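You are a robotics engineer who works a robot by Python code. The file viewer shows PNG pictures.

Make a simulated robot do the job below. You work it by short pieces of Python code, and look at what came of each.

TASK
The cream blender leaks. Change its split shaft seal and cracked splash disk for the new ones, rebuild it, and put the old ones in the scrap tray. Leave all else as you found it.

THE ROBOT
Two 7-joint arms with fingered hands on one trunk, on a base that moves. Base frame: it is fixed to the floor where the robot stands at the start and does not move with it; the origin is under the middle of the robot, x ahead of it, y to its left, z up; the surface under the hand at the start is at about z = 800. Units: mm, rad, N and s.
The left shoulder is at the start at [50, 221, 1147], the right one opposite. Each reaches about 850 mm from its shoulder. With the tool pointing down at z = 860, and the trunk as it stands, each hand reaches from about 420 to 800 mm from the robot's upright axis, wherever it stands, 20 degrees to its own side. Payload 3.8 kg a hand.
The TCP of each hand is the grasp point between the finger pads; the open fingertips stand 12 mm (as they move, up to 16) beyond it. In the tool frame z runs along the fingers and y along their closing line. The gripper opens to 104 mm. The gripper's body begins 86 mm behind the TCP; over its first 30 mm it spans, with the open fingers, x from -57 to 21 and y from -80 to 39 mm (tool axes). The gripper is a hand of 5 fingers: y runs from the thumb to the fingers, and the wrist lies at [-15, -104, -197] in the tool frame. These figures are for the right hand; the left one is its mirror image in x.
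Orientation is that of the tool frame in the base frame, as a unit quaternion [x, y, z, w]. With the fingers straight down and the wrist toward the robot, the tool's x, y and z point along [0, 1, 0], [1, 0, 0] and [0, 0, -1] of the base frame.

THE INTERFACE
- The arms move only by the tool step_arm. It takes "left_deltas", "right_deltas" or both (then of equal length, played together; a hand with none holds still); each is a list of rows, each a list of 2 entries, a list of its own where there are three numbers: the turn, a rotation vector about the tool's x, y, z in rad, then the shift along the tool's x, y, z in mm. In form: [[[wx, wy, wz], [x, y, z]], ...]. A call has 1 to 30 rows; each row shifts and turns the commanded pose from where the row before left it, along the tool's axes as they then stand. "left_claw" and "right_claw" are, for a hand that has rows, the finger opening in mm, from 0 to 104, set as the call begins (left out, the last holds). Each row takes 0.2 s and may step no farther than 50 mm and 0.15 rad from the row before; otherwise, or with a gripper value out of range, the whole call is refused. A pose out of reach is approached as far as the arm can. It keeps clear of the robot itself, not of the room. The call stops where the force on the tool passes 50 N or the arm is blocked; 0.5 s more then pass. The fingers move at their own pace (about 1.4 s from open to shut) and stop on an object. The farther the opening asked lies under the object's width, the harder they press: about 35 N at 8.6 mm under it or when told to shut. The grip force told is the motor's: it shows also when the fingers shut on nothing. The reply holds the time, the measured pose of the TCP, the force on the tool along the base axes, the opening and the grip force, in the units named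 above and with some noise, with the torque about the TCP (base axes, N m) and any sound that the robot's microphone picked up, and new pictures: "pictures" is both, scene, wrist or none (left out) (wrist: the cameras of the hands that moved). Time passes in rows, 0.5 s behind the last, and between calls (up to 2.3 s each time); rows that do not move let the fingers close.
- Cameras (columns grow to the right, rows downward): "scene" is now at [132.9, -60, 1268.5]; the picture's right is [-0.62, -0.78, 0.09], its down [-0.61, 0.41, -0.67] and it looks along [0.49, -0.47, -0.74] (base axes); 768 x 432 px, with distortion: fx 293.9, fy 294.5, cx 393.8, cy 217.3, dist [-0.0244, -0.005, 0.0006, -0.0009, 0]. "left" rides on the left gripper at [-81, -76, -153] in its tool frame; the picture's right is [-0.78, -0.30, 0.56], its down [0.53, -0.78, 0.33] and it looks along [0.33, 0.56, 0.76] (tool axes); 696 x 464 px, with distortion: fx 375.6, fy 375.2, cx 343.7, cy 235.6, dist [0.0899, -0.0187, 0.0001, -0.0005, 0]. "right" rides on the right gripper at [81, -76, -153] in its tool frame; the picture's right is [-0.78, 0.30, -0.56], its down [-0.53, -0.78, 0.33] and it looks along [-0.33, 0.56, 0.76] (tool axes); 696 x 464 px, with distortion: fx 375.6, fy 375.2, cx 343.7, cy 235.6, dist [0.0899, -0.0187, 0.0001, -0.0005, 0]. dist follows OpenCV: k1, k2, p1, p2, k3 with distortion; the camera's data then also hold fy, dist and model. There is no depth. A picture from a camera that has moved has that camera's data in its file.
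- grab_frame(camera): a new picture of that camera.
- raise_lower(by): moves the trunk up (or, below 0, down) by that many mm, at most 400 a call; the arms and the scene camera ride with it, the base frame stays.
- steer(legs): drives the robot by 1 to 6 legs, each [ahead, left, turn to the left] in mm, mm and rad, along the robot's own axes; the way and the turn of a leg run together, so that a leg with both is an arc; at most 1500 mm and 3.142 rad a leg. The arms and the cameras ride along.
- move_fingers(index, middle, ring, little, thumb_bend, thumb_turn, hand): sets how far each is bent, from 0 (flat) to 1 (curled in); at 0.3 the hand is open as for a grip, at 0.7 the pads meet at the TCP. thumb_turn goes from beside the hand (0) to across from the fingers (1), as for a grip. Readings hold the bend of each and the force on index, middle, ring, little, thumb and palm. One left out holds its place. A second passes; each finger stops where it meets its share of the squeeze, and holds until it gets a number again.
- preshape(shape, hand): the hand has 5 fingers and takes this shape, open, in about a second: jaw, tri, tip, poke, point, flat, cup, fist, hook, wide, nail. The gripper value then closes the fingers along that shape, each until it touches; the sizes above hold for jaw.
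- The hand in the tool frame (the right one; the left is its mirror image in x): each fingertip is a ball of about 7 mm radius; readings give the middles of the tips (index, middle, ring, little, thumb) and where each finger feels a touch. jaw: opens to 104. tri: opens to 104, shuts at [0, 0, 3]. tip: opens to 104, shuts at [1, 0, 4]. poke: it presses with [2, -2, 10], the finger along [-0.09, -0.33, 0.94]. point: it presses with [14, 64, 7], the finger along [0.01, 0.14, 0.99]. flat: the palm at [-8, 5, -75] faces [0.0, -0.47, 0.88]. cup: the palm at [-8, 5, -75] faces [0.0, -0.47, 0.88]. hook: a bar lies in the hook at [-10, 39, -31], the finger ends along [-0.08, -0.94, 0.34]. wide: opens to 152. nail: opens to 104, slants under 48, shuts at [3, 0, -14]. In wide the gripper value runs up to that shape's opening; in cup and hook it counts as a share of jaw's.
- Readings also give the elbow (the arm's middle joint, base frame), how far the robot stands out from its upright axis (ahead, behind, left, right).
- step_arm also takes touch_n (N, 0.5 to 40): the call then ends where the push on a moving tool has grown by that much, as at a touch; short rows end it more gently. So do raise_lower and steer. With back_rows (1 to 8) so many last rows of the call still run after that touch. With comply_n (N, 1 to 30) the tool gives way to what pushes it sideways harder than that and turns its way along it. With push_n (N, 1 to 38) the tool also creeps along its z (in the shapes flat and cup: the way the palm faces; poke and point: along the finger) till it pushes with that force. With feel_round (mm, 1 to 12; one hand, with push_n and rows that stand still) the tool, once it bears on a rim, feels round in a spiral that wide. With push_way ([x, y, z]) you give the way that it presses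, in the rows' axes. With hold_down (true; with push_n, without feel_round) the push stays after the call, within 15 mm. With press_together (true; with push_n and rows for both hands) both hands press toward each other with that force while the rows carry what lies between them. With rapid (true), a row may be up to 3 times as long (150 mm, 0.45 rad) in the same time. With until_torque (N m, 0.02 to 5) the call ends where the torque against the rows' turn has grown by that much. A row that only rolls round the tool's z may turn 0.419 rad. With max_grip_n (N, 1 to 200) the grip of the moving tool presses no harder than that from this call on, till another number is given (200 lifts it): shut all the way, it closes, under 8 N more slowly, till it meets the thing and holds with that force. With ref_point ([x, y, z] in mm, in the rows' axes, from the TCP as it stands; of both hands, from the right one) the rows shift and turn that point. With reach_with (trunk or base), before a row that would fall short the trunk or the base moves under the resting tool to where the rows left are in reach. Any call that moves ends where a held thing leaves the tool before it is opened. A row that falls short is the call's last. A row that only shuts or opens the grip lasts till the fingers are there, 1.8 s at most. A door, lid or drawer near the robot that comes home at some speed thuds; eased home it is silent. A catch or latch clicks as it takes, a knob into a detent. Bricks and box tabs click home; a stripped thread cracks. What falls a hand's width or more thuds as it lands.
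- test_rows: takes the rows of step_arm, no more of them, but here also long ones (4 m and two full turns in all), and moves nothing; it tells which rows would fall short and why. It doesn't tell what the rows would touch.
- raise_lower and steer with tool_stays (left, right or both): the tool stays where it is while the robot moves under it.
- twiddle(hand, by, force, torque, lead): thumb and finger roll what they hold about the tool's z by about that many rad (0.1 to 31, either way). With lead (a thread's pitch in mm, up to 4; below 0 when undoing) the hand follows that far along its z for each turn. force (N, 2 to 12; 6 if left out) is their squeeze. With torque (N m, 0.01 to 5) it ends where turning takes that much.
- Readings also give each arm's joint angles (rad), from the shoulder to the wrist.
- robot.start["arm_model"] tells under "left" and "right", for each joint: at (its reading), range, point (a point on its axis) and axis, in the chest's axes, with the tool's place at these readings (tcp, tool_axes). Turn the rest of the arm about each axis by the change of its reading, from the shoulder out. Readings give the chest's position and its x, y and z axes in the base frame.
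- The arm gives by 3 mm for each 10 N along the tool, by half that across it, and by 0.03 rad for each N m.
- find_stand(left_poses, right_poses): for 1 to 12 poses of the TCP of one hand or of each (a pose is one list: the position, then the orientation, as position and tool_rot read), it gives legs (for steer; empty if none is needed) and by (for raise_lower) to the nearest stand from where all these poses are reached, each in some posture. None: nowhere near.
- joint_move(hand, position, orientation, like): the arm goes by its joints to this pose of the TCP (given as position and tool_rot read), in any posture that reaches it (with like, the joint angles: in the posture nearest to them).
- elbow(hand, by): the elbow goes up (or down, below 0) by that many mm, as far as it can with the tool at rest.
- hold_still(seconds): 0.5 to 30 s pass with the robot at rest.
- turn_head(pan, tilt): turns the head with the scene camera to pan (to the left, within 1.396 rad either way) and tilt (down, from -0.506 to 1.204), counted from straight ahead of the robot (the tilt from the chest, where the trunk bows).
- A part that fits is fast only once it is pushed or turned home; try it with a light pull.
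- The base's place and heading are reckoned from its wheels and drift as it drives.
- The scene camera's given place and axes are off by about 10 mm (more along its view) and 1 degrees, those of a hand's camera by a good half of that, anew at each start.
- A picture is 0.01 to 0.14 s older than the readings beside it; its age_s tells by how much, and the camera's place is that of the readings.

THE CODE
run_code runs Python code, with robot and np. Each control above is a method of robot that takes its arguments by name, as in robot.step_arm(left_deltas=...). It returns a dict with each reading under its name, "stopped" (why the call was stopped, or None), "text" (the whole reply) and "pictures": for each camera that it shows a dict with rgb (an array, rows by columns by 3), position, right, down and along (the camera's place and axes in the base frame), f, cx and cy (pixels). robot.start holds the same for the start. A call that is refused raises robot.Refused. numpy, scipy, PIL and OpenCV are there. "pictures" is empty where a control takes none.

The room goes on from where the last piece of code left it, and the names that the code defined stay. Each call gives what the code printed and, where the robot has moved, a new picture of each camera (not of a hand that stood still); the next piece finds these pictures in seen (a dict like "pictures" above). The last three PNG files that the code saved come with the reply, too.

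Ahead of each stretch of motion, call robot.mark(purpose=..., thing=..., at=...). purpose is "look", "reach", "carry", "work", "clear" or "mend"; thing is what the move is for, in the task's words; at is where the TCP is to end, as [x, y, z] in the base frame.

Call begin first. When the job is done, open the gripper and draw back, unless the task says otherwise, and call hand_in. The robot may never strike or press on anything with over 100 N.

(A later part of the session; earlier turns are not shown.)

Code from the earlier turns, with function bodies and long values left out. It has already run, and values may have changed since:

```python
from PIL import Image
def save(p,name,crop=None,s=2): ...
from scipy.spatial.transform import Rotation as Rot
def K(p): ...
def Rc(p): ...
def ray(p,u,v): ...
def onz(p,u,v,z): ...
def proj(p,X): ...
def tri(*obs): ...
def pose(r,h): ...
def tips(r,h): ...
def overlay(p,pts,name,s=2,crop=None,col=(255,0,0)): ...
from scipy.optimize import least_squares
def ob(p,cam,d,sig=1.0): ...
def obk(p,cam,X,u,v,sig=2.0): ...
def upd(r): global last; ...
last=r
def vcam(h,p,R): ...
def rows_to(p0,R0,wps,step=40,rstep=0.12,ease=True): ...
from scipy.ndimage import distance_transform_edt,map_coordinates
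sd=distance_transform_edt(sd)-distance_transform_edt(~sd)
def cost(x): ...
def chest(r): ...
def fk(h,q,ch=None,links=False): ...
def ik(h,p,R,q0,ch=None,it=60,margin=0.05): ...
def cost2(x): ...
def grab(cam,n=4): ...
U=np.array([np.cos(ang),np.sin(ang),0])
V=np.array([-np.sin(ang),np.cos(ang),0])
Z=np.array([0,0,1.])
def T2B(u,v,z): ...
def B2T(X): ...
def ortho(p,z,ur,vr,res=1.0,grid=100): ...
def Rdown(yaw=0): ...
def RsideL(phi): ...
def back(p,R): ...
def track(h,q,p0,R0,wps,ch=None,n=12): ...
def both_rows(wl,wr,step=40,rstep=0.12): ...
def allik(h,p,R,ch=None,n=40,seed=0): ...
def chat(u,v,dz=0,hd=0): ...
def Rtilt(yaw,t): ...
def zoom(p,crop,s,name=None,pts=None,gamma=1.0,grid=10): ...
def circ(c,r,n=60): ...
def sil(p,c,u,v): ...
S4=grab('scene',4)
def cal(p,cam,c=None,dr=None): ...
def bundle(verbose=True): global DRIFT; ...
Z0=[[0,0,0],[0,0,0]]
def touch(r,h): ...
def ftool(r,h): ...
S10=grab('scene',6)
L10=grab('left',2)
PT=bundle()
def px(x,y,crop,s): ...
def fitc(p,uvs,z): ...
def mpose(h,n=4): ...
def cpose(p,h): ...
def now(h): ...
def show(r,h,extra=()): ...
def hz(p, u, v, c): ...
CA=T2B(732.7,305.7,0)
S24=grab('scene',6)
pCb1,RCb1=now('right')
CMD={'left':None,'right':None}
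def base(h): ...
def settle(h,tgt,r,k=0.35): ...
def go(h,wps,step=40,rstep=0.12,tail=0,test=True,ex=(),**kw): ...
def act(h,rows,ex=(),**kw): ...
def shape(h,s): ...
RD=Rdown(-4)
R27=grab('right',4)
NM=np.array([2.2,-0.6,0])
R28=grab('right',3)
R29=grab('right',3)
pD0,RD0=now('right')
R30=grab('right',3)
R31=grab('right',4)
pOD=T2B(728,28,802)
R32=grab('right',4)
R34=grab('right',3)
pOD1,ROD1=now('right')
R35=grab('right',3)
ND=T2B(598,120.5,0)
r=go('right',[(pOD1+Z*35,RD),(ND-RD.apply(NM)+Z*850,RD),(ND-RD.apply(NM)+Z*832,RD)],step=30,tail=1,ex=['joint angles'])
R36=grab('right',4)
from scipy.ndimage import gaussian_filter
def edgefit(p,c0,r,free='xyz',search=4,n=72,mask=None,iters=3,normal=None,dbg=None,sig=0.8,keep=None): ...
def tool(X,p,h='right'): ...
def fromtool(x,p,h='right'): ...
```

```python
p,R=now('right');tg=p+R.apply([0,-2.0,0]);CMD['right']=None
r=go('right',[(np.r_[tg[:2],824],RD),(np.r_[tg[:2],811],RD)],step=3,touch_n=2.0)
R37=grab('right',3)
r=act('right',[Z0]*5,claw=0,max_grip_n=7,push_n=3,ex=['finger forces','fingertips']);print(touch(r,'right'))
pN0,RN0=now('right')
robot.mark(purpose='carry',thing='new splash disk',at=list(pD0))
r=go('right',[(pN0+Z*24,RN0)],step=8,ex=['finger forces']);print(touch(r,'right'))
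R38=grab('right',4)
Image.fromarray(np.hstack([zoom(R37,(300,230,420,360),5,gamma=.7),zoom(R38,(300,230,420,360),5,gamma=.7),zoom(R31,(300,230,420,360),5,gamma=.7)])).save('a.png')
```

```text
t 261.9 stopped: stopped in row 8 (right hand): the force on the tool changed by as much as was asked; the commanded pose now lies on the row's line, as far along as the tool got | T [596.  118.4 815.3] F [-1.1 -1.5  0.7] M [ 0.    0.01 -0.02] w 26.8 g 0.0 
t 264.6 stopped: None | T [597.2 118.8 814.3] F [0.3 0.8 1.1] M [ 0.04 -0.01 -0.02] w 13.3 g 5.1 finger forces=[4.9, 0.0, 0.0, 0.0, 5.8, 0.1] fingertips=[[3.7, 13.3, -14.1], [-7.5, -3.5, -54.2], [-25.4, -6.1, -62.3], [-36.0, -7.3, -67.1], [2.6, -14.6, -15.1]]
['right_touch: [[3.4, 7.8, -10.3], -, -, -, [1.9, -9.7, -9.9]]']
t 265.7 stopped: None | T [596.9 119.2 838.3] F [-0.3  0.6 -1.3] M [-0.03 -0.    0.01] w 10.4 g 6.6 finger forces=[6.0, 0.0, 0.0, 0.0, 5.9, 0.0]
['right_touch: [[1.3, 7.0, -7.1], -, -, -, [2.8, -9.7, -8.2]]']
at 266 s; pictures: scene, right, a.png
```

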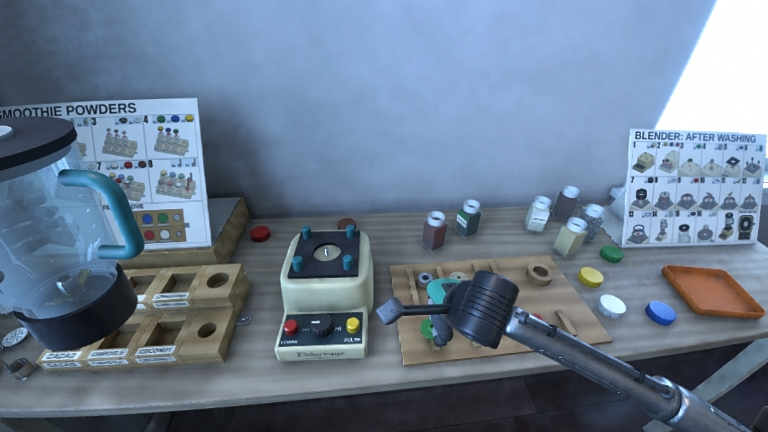

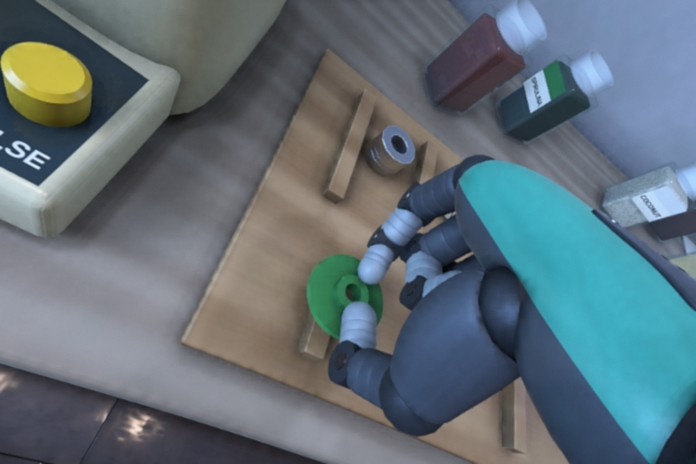

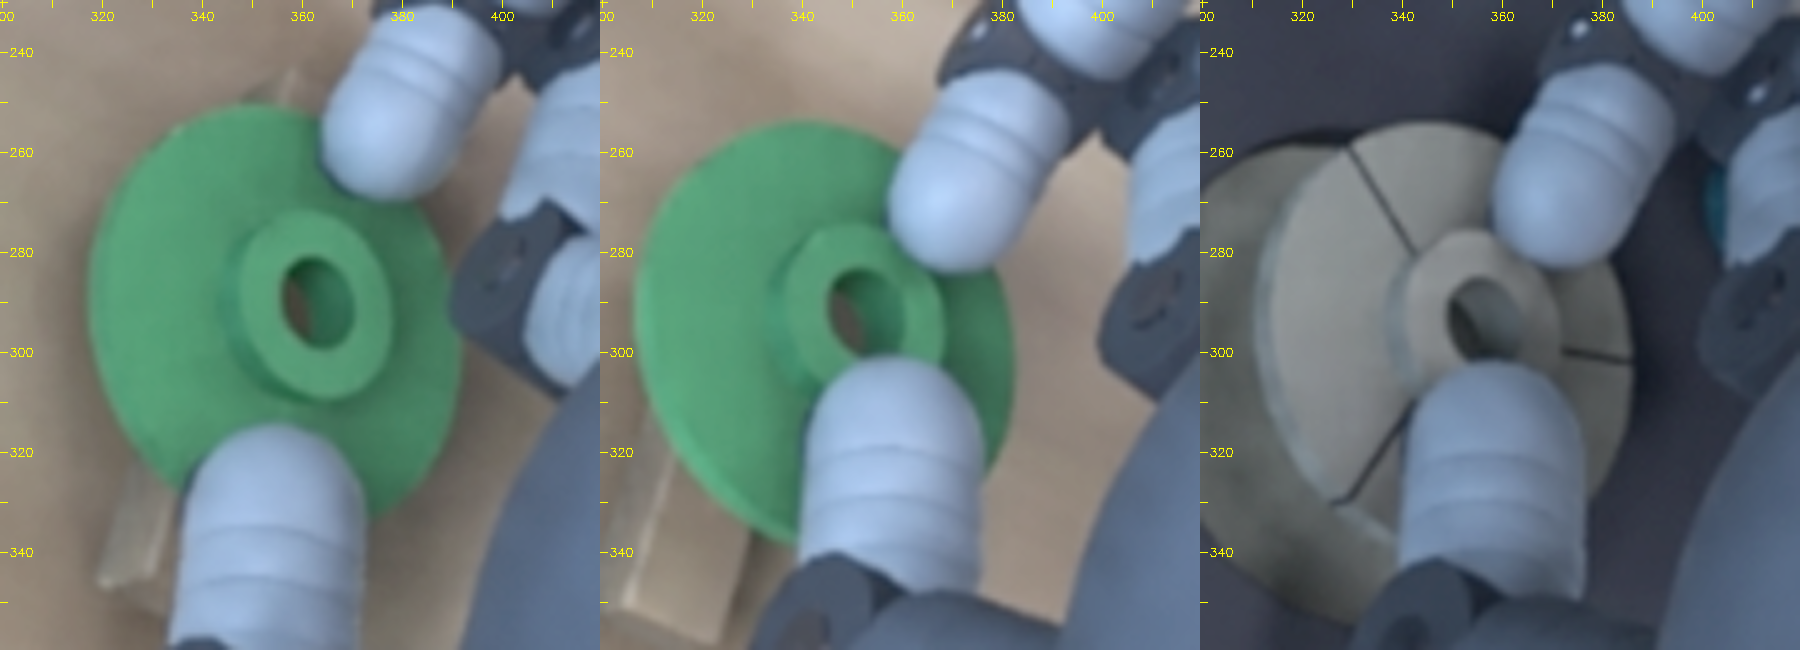

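```python
off=RD.apply([1.7,-0.3,0]);pDn=pD0-off
r=go('right',[(T2B(612,125,890),RD),(T2B(690,170,950),RD),(pDn+Z*50+T2B(0,-40,0),RD),(pDn+Z*42,RD),(pDn+Z*21,RD)],step=35,tail=1,ex=['joint angles'])
R39=grab('right',4)
def blendloc(p,show_=True):
    c_=cal(p,'right');out={}
    for n in ('postFL','postBL','postFR','postBR'):
        X=np.r_[PT[n][:2],935.5];uv=proj(c_,X)
        if 20<uv[0]<676 and 20<uv[1]<444 and sd[int(uv[1])+400,int(uv[0])+400]>25:
            o=edgefit(c_,X-Z*1.0,8,'xy',search=5,n=48)
            out[n]=(B2T(o[0]-X)[:2].round(1),o[3])
    return out
for nm,pp in (('R31',R31),('R30',R30),('R32',R32),('R39',R39)):
    c_=cal(pp,'right');o=edgefit(c_,CA+Z*912,25.6,'xy',search=3,keep=lambda a:40<a<185)
    print(nm,B2T(cpose(pp,'right')[0]),blendloc(pp),B2T(o[0]),o[2:])
Image.fromarray(np.hstack([zoom(R39,(270,230,420,370),6,gamma=.7),zoom(R31,(270,230,420,370),6,gamma=.7)])).save('a.png')
```

```text
t 268.5 stopped: None | T [731.2 302.  922.5] F [-0.3  0.3 -0.4] M [0.03 0.01 0.  ] w 9.9 g 6.8 joint angles=[1.185, 0.087, -0.965, 1.433, 0.353, -1.63, 0.983]
R31 [734.   304.28 925.51] {'postFL': (array([-1.3,  1.1]), 17), 'postBL': (array([-1. , -0.5]), 21)} [733.3  306.28 912.  ] (0.18777915727985542, 23)
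R30 [733.41 303.02 903.73] {'postFL': (array([-1.3,  0.7]), 17), 'postBL': (array([-1.7, -0.8]), 21)} [732.15 305.87 912.  ] (0.5068000758281351, 10)
R32 [733.61 301.02 949.65] {'postFL': (array([-1.1, -0.4]), 19), 'postBL': (array([-1.4, -2.3]), 24)} [732.97 304.47 912.  ] (0.1314394101298369, 24)
R39 [731.18 301.99 922.49] {'postFL': (array([-2. ,  1.1]), 19), 'postBL': (array([-2.6, -0.5]), 21)} [732.04 306.12 912.  ] (0.2287781325720662, 22)
at 269 s; pictures: scene, right, a.png
```

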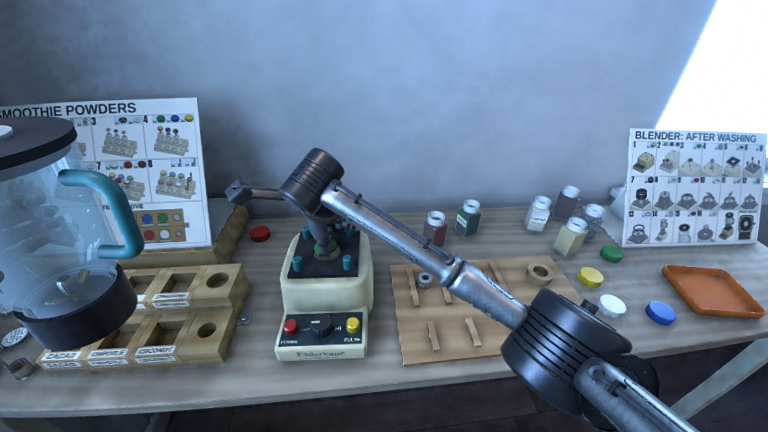

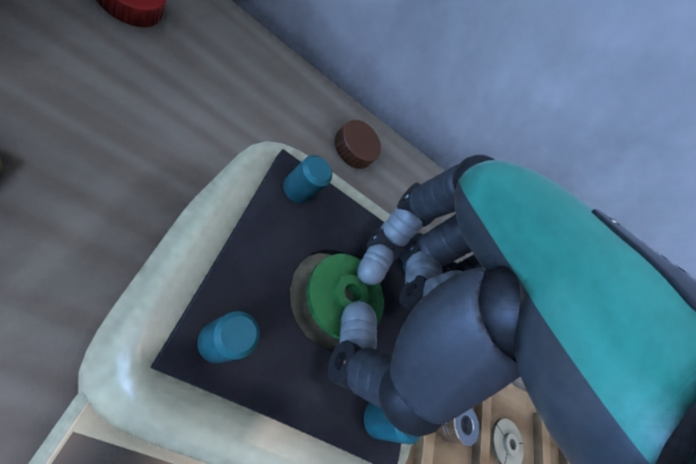

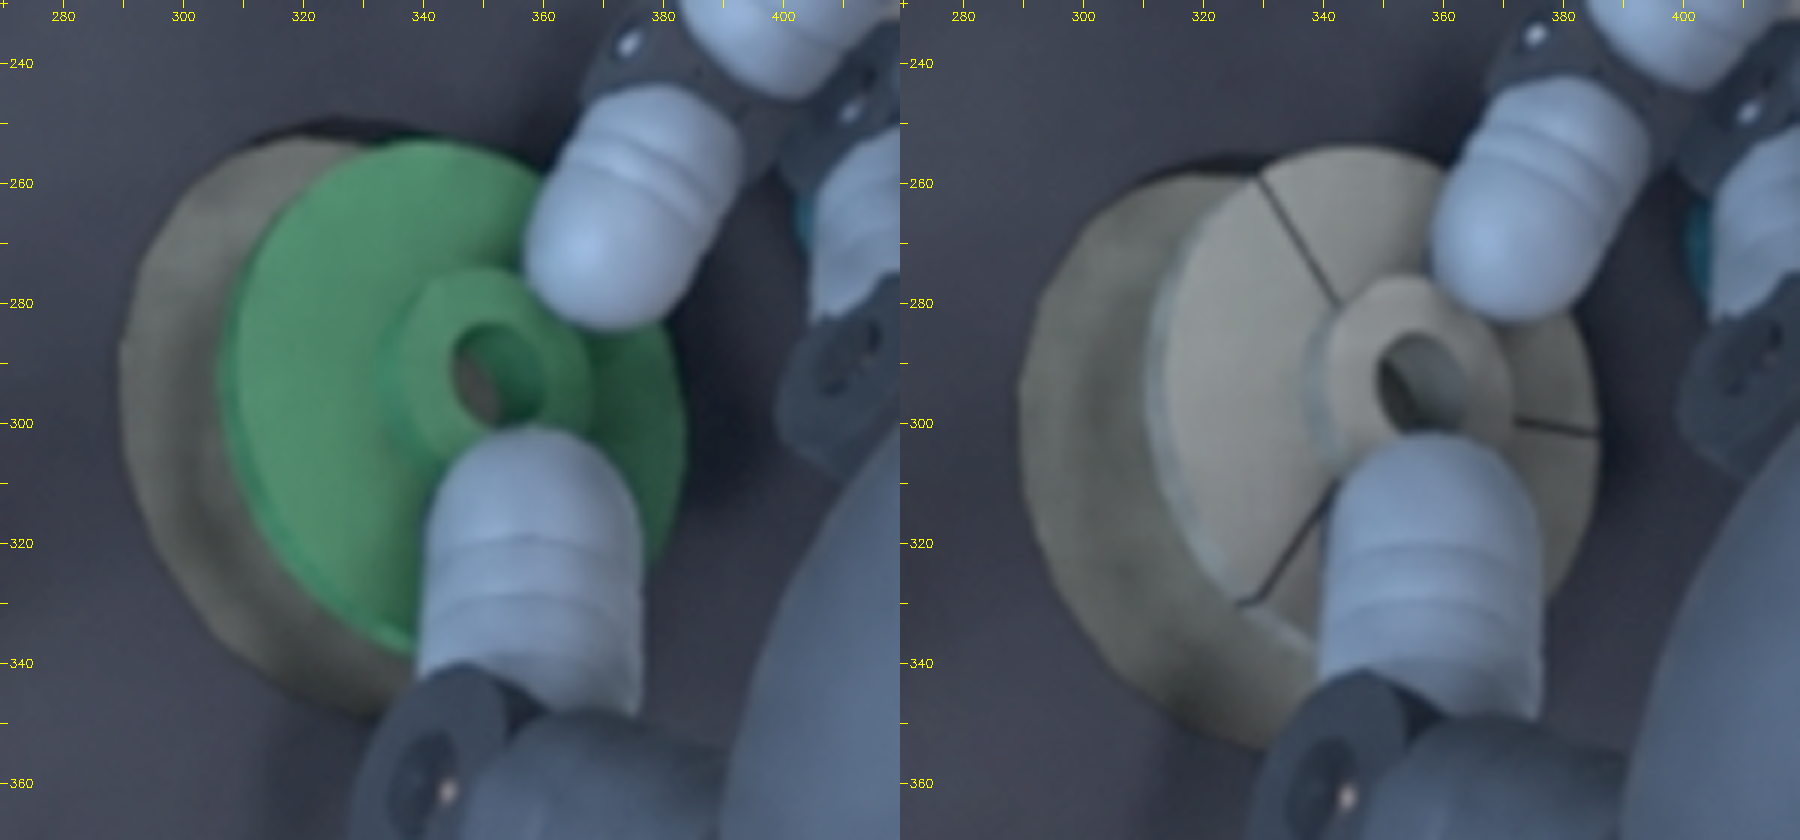

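```python
def heldc(p,r,zt,x0=(3,-1),free='xy',**kw):
    c_=cal(p,'right');o=edgefit(c_,fromtool([x0[0],x0[1],zt],p),r,free,**kw);return tool(o[0],p).round(2),round(o[1],2),o[3]
for nm,pp in (('R31',R31),('R32',R32),('R38',R38),('R39',R39)):
    print(nm,heldc(pp,4.3,-10.7,x0=(4,-1),free='xyr',search=3,n=36,keep=lambda a:not 140<a<250))
for nm,pp in (('R28',R28),('R29',R29),('R30',R30),('R31',R31),('R39',R39)):
    c_=cal(pp,'right');o=edgefit(c_,CA+Z*912,25.6,'xy',search=3,keep=lambda a:40<a<185);print(nm,'pad hole in tool',tool(o[0],pp),o[3])
```

```text
R31 (array([  4.24,  -2.32, -10.71]), np.float64(4.39), 24)
R32 (array([  4.32,  -2.38, -10.71]), np.float64(4.36), 21)
R38 (array([  2.6 ,  -0.92, -10.71]), np.float64(5.01), 8)
R39 (array([  3.34,   0.08, -10.71]), np.float64(4.86), 10)
R28 pad hole in tool [ 1.69 -0.47  0.03] 17
R29 pad hole in tool [ 2.24 -1.76 -8.09] 16
R30 pad hole in tool [ 2.76 -1.43 -8.27] 10
R31 pad hole in tool [ 1.92 -0.94 13.5 ] 23
R39 pad hole in tool [ 4.16  0.63 10.5 ] 22
at 269 s; pictures: none, as the robot has not moved
```

```python
r=act('right',[[[0,0,0],[-0.3,1.0,1.5]],[[0,0,0],[-0.2,0.9,1.5]],Z0])
R40=grab('right',3)
c_=cal(R40,'right');o=edgefit(c_,CA+Z*912,25.6,'xy',search=3,keep=lambda a:40<a<185);print('pad hole in tool',tool(o[0],R40),o[3])
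zoom(R40,(270,230,420,370),5,'a.png',gamma=.7);
```

```text
t 269.4 stopped: None | T [735.2 299.5 920.1] F [ 0.3 -0.1 -0.6] M [-0.02  0.05  0.01] w 9.9 g 7.4 
pad hole in tool [ 4.95 -3.32  8.08] 22
at 269 s; pictures: scene, right, a.png
```

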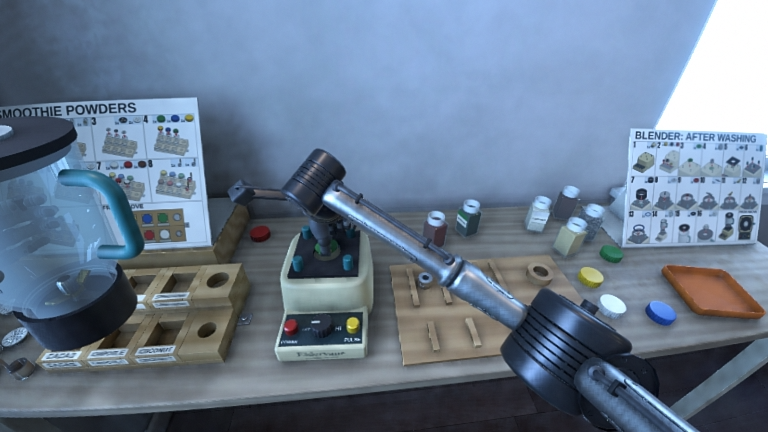

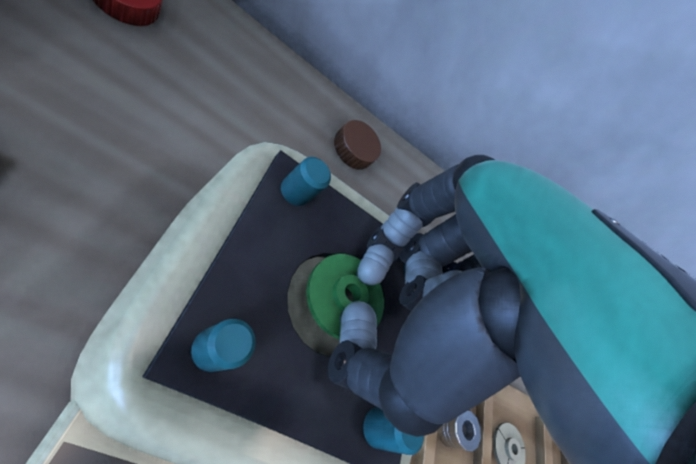

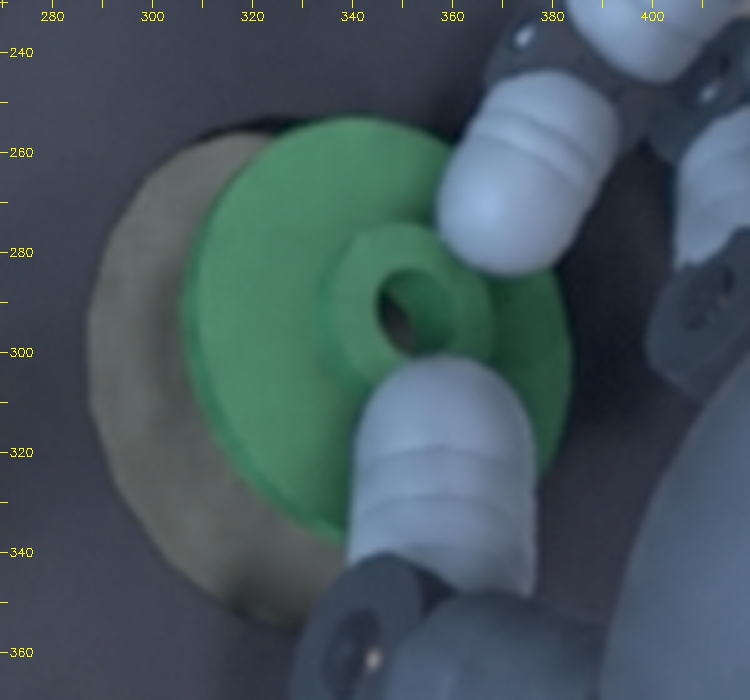

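```python
r=act('right',[[[0,0,0],[0.4,-1.4,1.0]]]+[[[0,0,0],[0,0,2.0]]]*9,touch_n=2.2,ex=['finger forces'])
R41=grab('right',3)
c_=cal(R41,'right');o=edgefit(c_,CA+Z*912,25.6,'xy',search=3,keep=lambda a:40<a<185);print('pad hole in tool',tool(o[0],R41),o[3])
zoom(R41,(270,230,420,370),5,'a.png',gamma=.7);
```

```text
t 272.1 stopped: stopped in row 10 (right hand): the force on the tool changed by as much as was asked; the commanded pose now lies on the row's line, as far along as the tool got | T [733.7 300.5 904. ] F [ 0.5 -0.8 -0.6] M [-0.01 -0.03  0.  ] w 10.0 g 7.2 finger forces=[6.1, 0.0, 0.1, 0.1, 5.8, 0.0]
pad hole in tool [ 4.29 -1.98 -7.99] 12
at 272 s; pictures: scene, right, a.png
```

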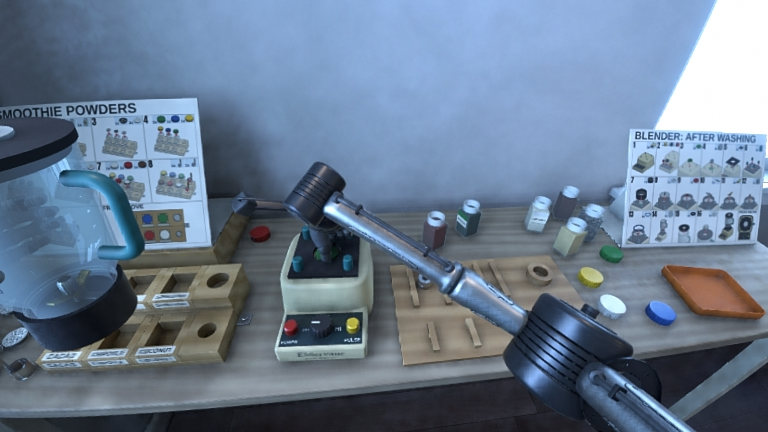

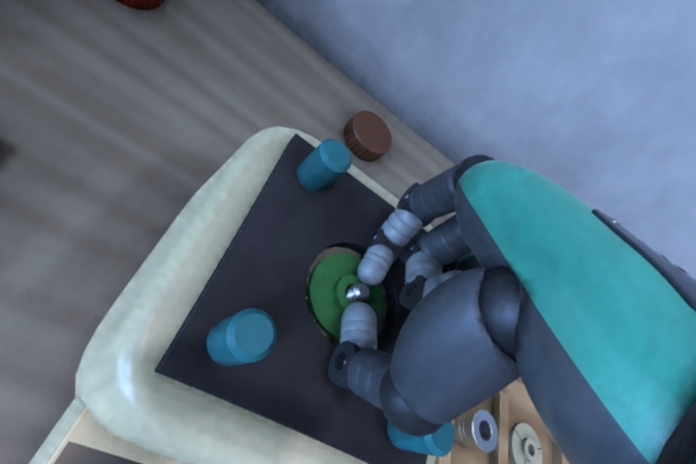

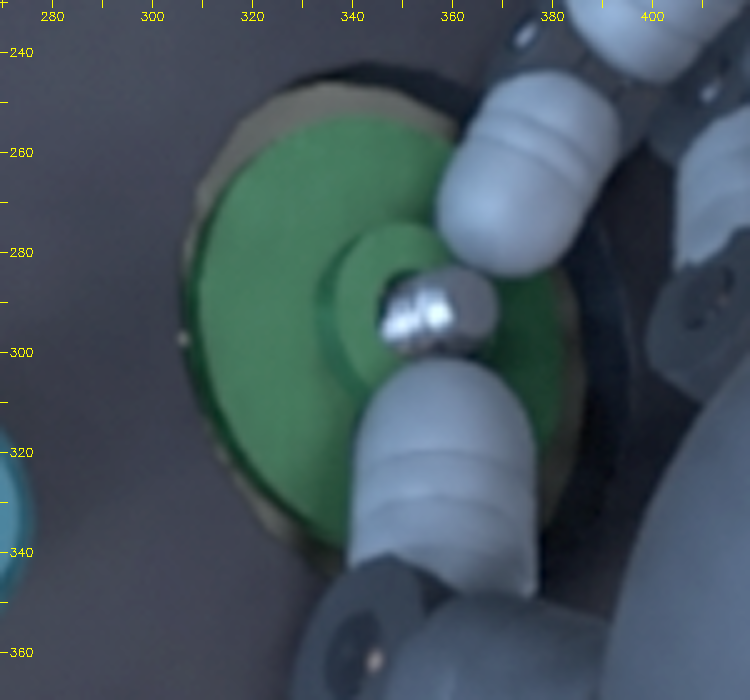

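```python
r=act('right',[Z0]*3,push_n=4)
pDs,RDs=now('right')
robot.mark(purpose='clear',thing='new splash disk',at=list(pDs+Z*60))
r=act('right',[[[0,0,0],[0,0,-1]],Z0],claw=27)
r=go('right',[(pDs+Z*62,RD)],step=25)
R42=grab('right',4)
robot.mark(purpose='reach',thing='drive coupling',at=list(pCb1))
r=shape('right','tip')
RB=Rdown(12)
r=go('right',[(T2B(728,190,962),Rdown(4)),(T2B(724,120,900),RB),(np.r_[pCb1[:2],860],RB),(np.r_[pCb1[:2],845],RB)],step=35,claw=46,tail=1)
R43=grab('right',4)
c_=cal(R43,'right');o=edgefit(c_,np.r_[pCb1[:2],829],14.7,'xyz',search=5);print(B2T(o[0]),o[1:],tool(o[0],R43))
o2=edgefit(c_,o[0],7,'xyr',search=3);print(B2T(o2[0]),o2[1:])
Image.fromarray(np.hstack([zoom(R42,(240,240,380,380),5,gamma=.7),zoom(c_,(270,230,410,370),5,gamma=.7,pts=np.vstack([circ(o[0],14.7,24),circ(o2[0],o2[1],24)]))])).save('a.png')
```

```text
t 272.9 stopped: None | T [734.2 300.7 903.1] F [-0.8 -0.7  4.7] M [ 0.01 -0.02 -0.01] w 10.5 g 7.2 
t 274.6 stopped: None | T [734.2 301.1 902.5] F [ 0.2 -0.7  1.3] M [0.   0.01 0.01] w 25.1 g 4.8 
t 275.6 stopped: stopped in row 3 (right hand): the held thing left the tool; the commanded pose is now the measured one | T [733.1 302.  918.4] F [-0.1 -0.4  0. ] M [ 0.   -0.01 -0.01] w 26.5 g 0.0 
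t 276.4 stopped: None | T [733.2 301.1 921.4] F [ 0.5 -1.2  5.6] M [ 0.01 -0.06 -0.05] w 91.7 g 0.1 fingertips=[[-0.3, 54.3, 3.4], [-9.1, -3.6, -47.0], [-24.2, -7.2, -56.8], [-35.6, -8.4, -62.4], [1.1, -56.1, 3.6]]
t 279.3 stopped: None | T [724.4 109.3 842.5] F [0.5 0.2 0.5] M [-0.    0.01 -0.01] w 47.1 g 0.0 
[721.79 110.14 831.75] (14.7, 0.2761234412617817, 49) [ 1.35 -2.38 10.73]
[721.83 110.2  831.75] (np.float64(6.9827115558993444), 0.17966990056276236, 69)
at 279 s; pictures: scene, right, left, a.png
```

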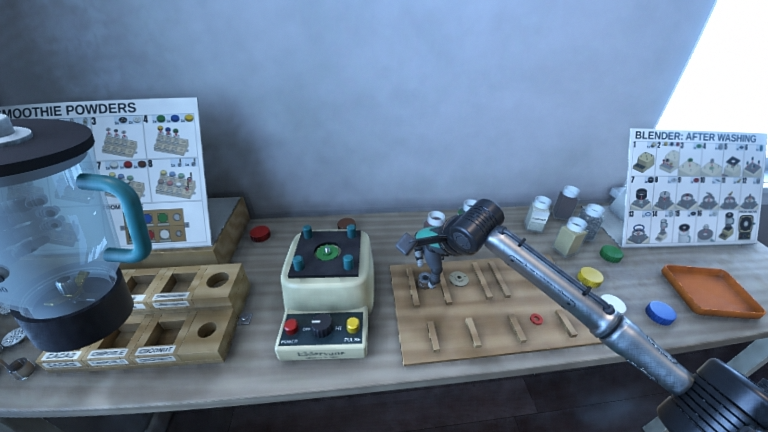

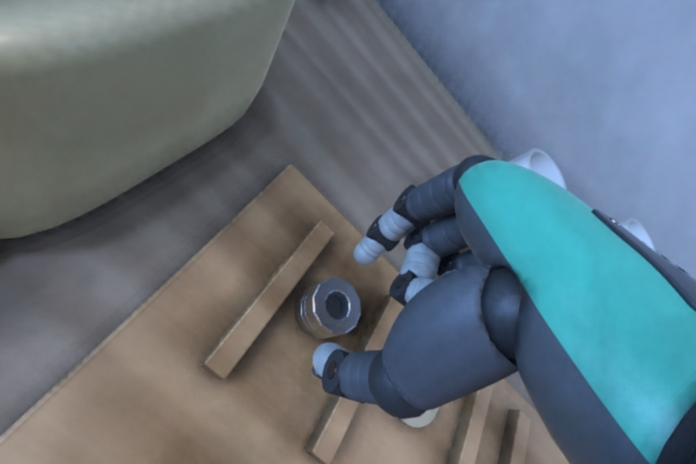

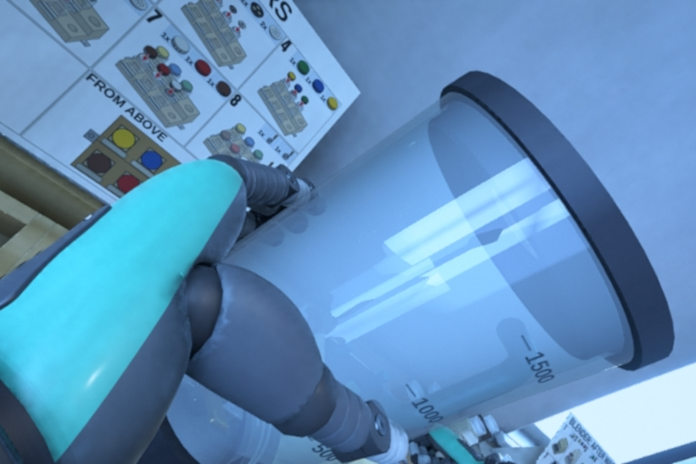

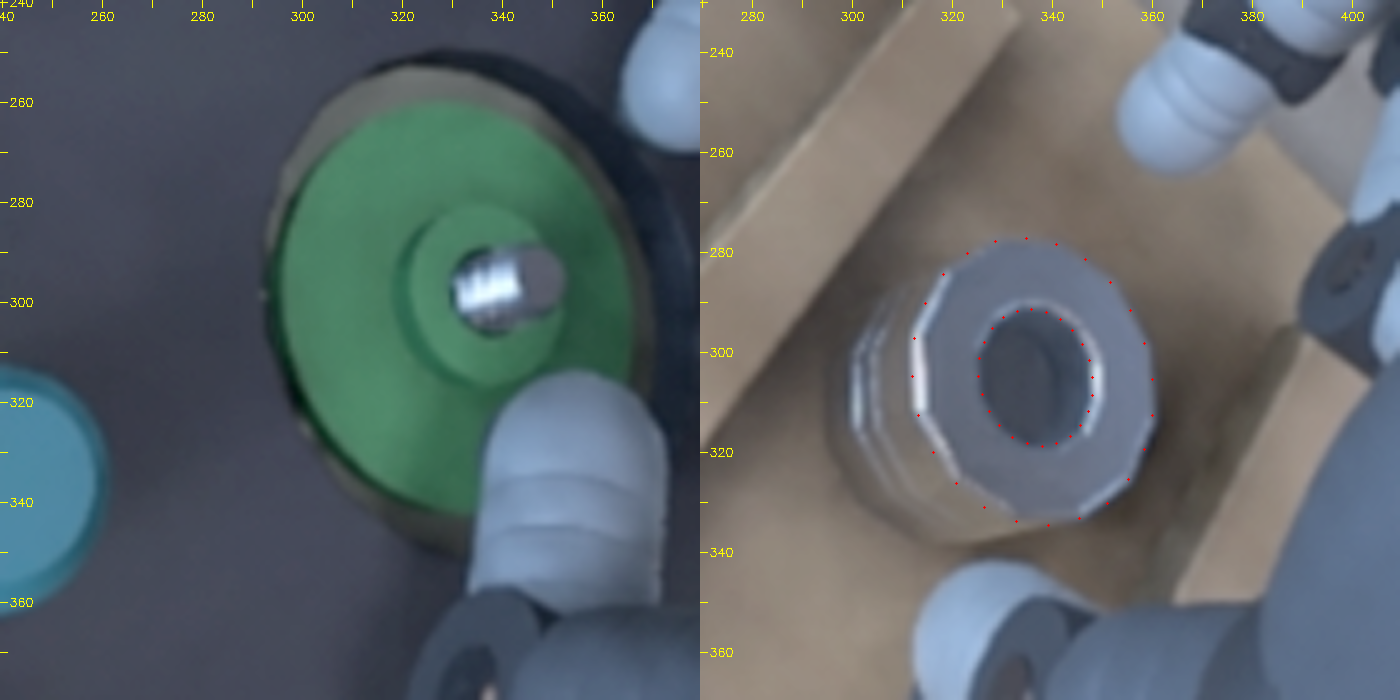

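```python
print('\n'.join(l for l in last['text'].split('\n') if l.startswith('left')))
S44=grab('scene',6);L44=grab('left',4)
a=zoom(S24,(275,205,375,295),6,grid=0);b=zoom(S44,(275,205,375,295),6,grid=0)
Image.fromarray(np.hstack([a,b,np.stack([a.mean(2),b.mean(2),b.mean(2)],2).astype(np.uint8)])).save('a.png')
Image.fromarray(np.hstack([zoom(s_,(0,90,170,370),3) for s_ in (S10,S24,S44)])).save('b.png')
Image.fromarray(np.hstack([L10['rgb'],L44['rgb']])).save('c.png')
```

```text
left_position: [770.2, 299.3, 1104.7]
left_tool_rot: [0.511, 0.489, -0.511, 0.489]
left_wrist_force: [-0.4, 0.2, -7.8]
left_torque: [0.15, -0.04, 0.01]
left_gripper_width: 101.4
left_gripper_force: 30.3
left_shape: wide
left_bend: [0.28, 0.28, 0.28, 0.29, 0.35, 0.98]
left_finger forces: [17.3, 10.1, 4.8, 3.1, 34.5, 0.0]
left_fingertips: [[-4.6, 64.5, -0.5], [13.2, 64.1, 1.1], [29.4, 62.9, -1.6], [43.8, 58.3, -20.1], [2.6, -61.6, -0.4]]
left_touch: [[-5.5, 63.2, 0.4], [13.8, 61.5, 1.4], [28.5, 60.5, -2.0], [45.1, 42.4, -35.0], [2.5, -59.4, -1.0]]
left_joint angles: [-0.068, 0.482, 0.784, 2.187, 1.726, -1.049, 0.831]
left_elbow: [409.2, 510.5, 899.4]
at 279 s; pictures: a.png, b.png, c.png
```

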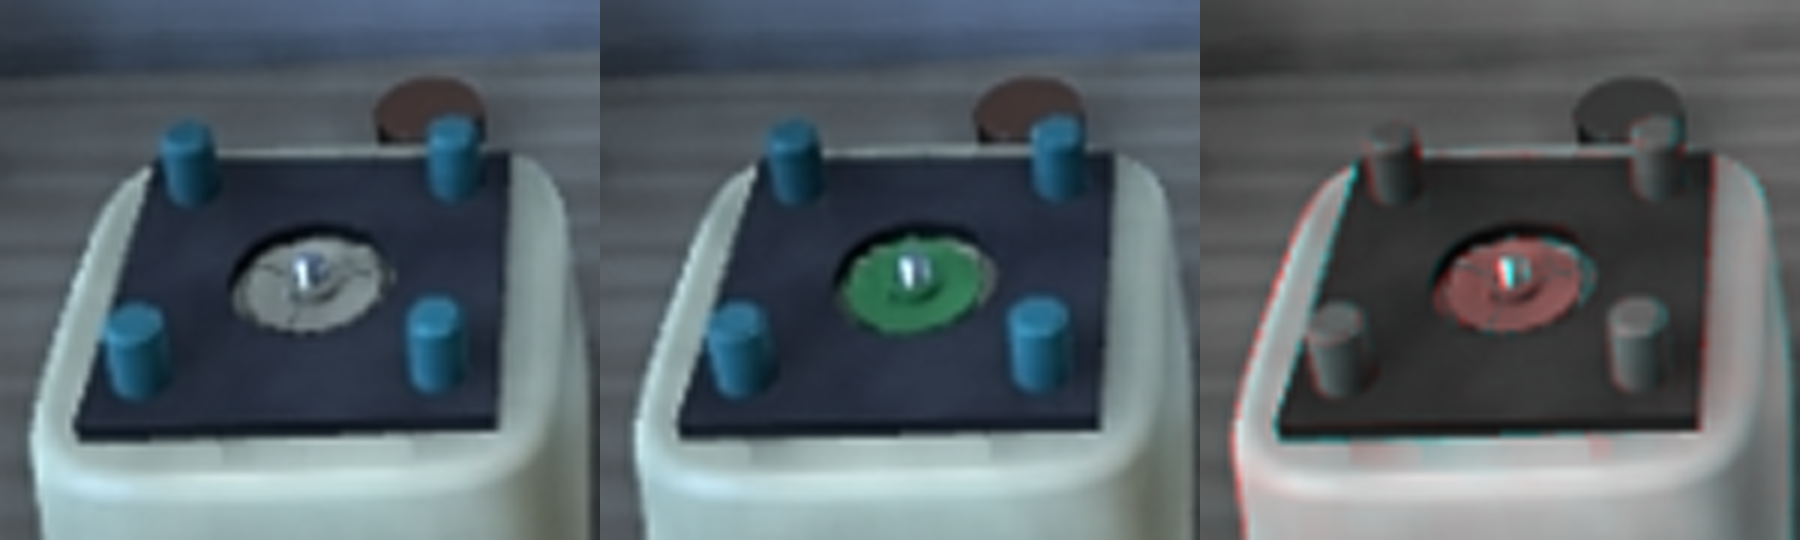

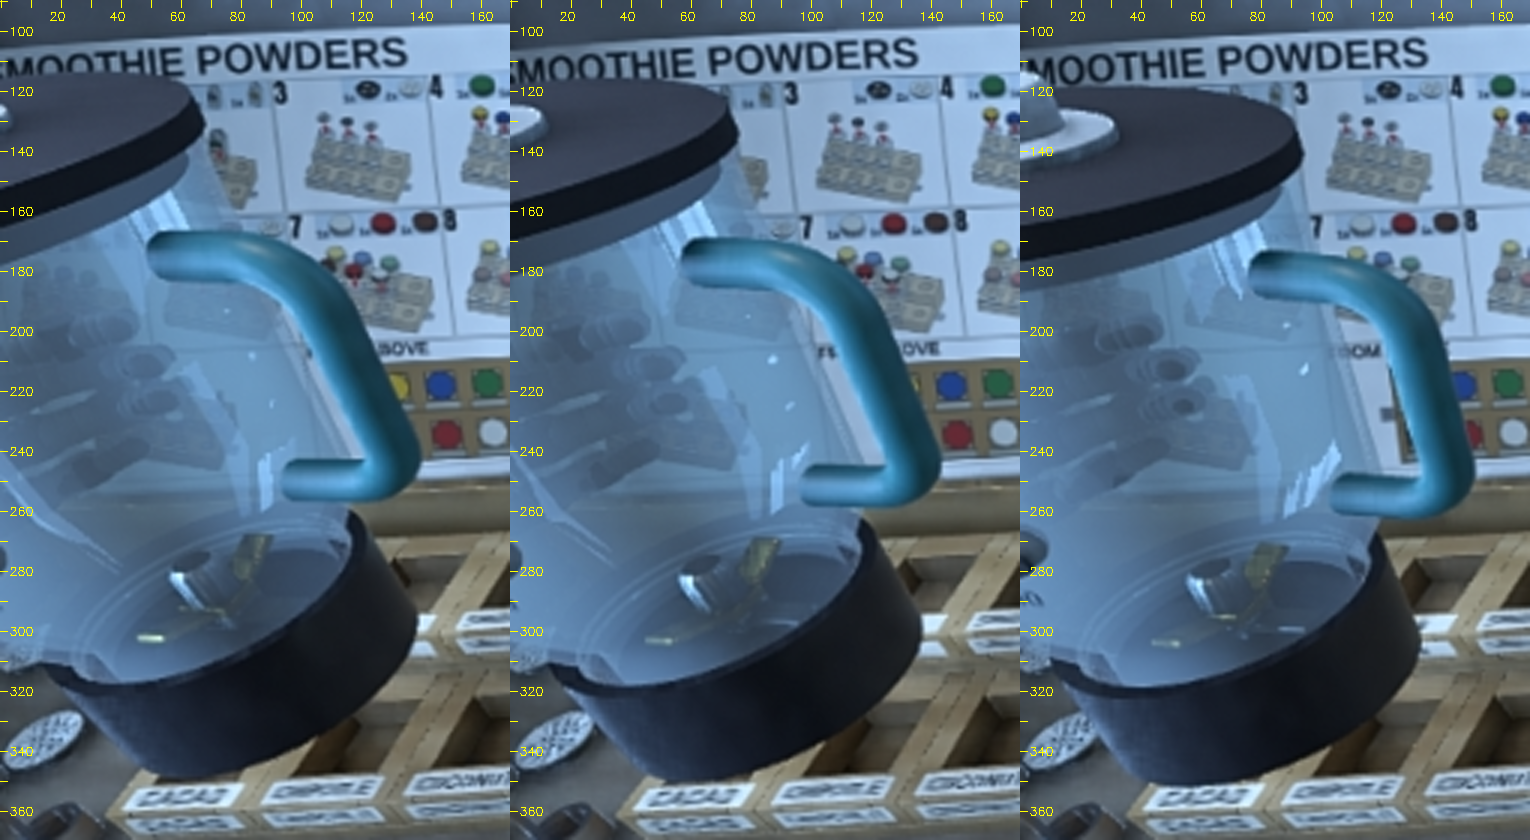

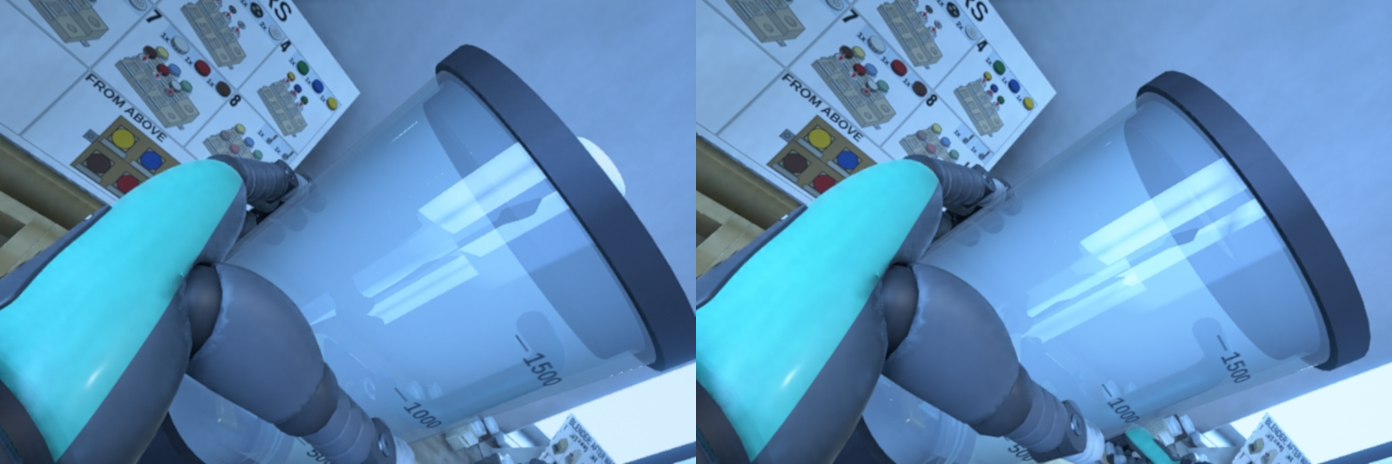

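```python
def circ3(o,R,h,r,n=90):
    a=np.linspace(0,2*np.pi,n,endpoint=False);return o+R.apply(np.stack([r*np.cos(a),r*np.sin(a),h+0*a],1))
def ptfit(obs,o0,R0,prior=None):
    """obs: list of (calibrated pic,h,r,[pixels]); fits origin+tilt"""
    def un(x): return o0+x[:3],Rot.from_rotvec([x[3]/100,x[4]/100,0])*R0
    def f(x):
        o,R=un(x);res=[]
        for p,h,r,uv in obs:
            c=proj(p,circ3(o,R,h,r,720));uv=np.array(uv,float)
            d=np.linalg.norm(c[None]-uv[:,None],axis=2);j=d.argmin(1)
            t=c[(j+1)%720]-c[j-1];nr=np.c_[t[:,1],-t[:,0]];nr/=np.linalg.norm(nr,axis=1)[:,None]
            res+=list(((uv-c[j])*nr).sum(1))
        return np.r_[res,x/100]
    s=least_squares(f,np.zeros(5),loss='soft_l1');return un(s.x)+(np.abs(s.fun[:-5]).mean(),)
zoom(L44,(400,40,696,400),3,'a.png',gamma=.7);zoom(S44,(0,100,170,370),5,'b.png',gamma=.6)
o0=T2B(733.5,306,912);I=Rot.identity()
JC=[(235,70),(225,70),(53,51),(0,51)]
zoom(cal(S4,'scene'),(250,100,400,290),6,'c.png',gamma=.7,pts=np.vstack([circ3(o0,I,h,r,60) for h,r in JC]));
```

```text
at 279 s; pictures: a.png, b.png, c.png
```

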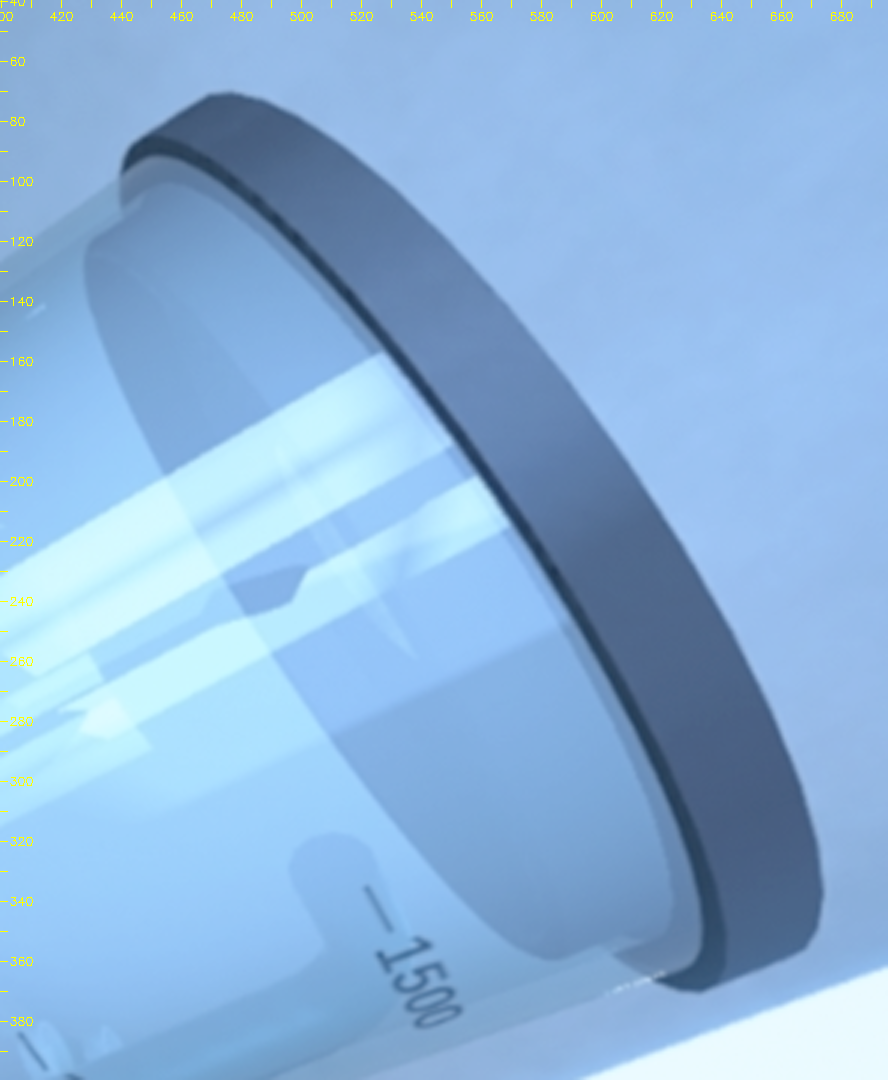

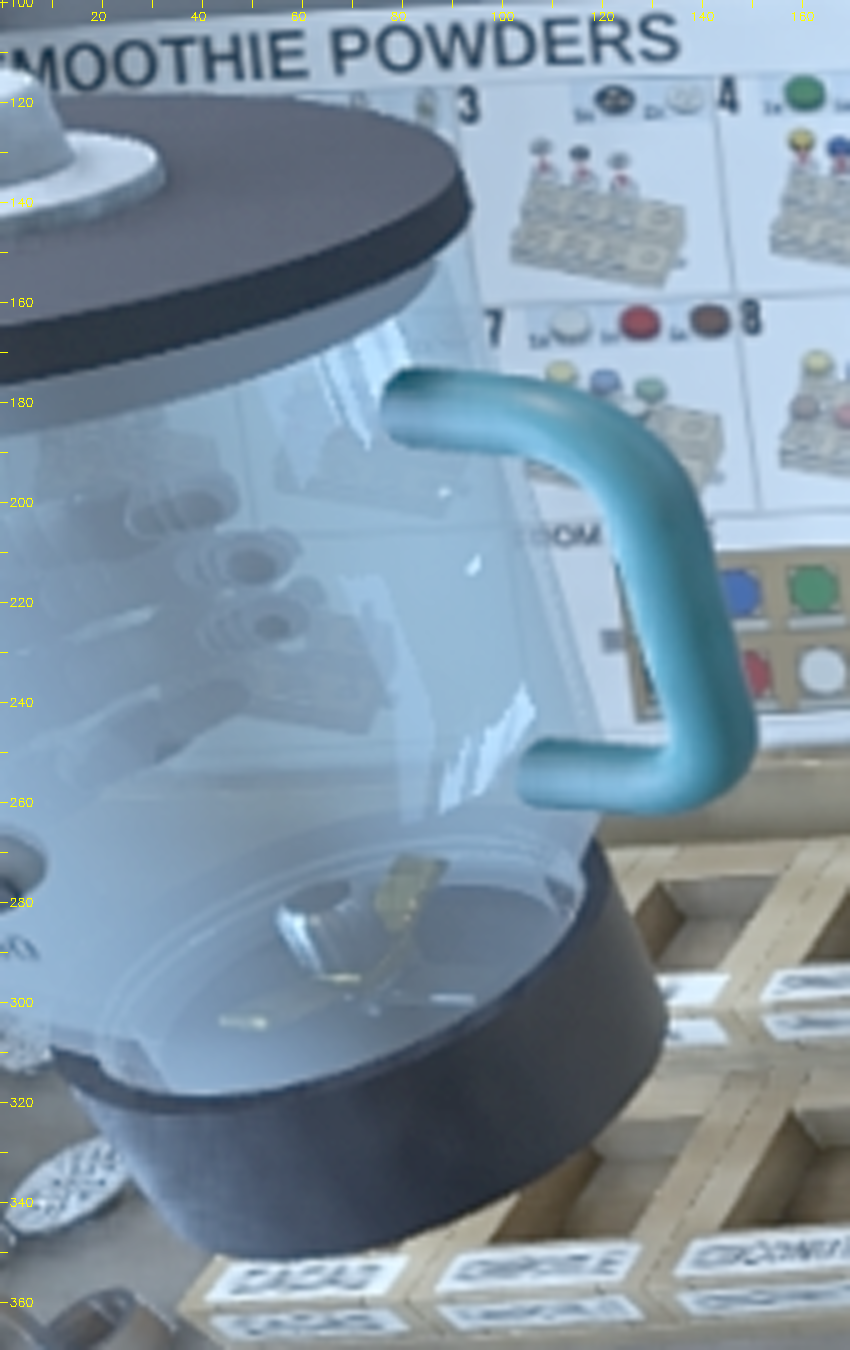

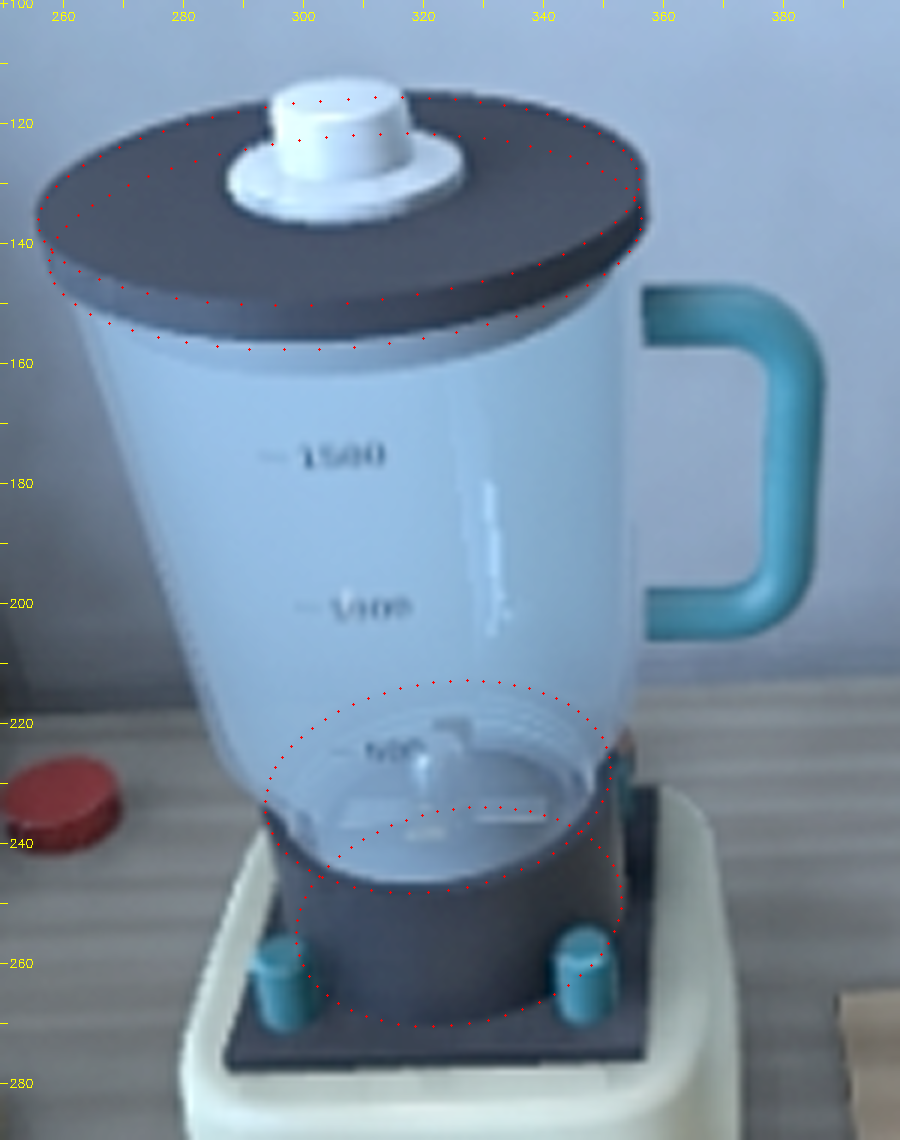

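```python
def PX(l,crop,s): return [px(x,y,crop,s) for x,y in l]
cl,cs_=cal(L44,'left'),cal(S44,'scene')
obsJ=[(cl,236,70,PX([(228,92),(300,120),(400,200),(500,297),(600,415),(700,560),(780,705),(823,880),(806,948)],(400,40),3)),
(cl,226,70,PX([(122,172),(150,136),(200,152),(300,243),(400,355),(500,490),(600,640),(680,790),(724,920),(695,993)],(400,40),3)),
(cs_,236,70,PX([(200,94),(330,105),(420,130),(458,170),(400,225),(250,275),(100,310),(0,326)],(0,100),5)),
(cs_,226,70,PX([(471,205),(400,268),(250,325),(100,365),(0,385)],(0,100),5)),
(cs_,53,51.5,PX([(60,1072),(130,1108),(200,1113),(300,1100),(400,1065),(500,1010),(580,940),(608,885)],(0,100),5)),
(cs_,0,51.5,PX([(200,1250),(280,1258),(400,1240),(500,1198),(600,1127),(666,1035)],(0,100),5))]
pl,Rl=now('left')
oJ,RJar,e=ptfit(obsJ,pl-Z*131,Rot.from_rotvec(U*0.1))
print(e,B2T(oJ),B2T(RJar.apply(Z)),'hand',B2T(pl))
oT=Rl.inv().apply(oJ-pl);aT=Rl.inv().apply(RJar.apply(Z));print('in tool: base',oT,'axis',aT,'axis at x=0',oT+aT*(-oT[0]/aT[0]))
JC=[(236,70),(226,70),(53,51.5),(0,51.5)]
pts=np.vstack([circ3(oJ,RJar,h,r,90) for h,r in JC])
Image.fromarray(np.hstack([zoom(cl,(150,40,696,460),2,gamma=.7,pts=pts),zoom(cs_,(0,90,170,370),3,gamma=.6,pts=pts)])).save('a.png')
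```

```text
1.176500155898118 [571.77 599.21 967.88] [ 0.07 -0.14  0.99] hand [ 575.83  592.55 1104.01]
in tool: base [136.15  -1.44  -7.37] axis [-0.99  0.02  0.15] axis at x=0 [ 0.    0.71 13.42]
at 279 s; pictures: a.png
```

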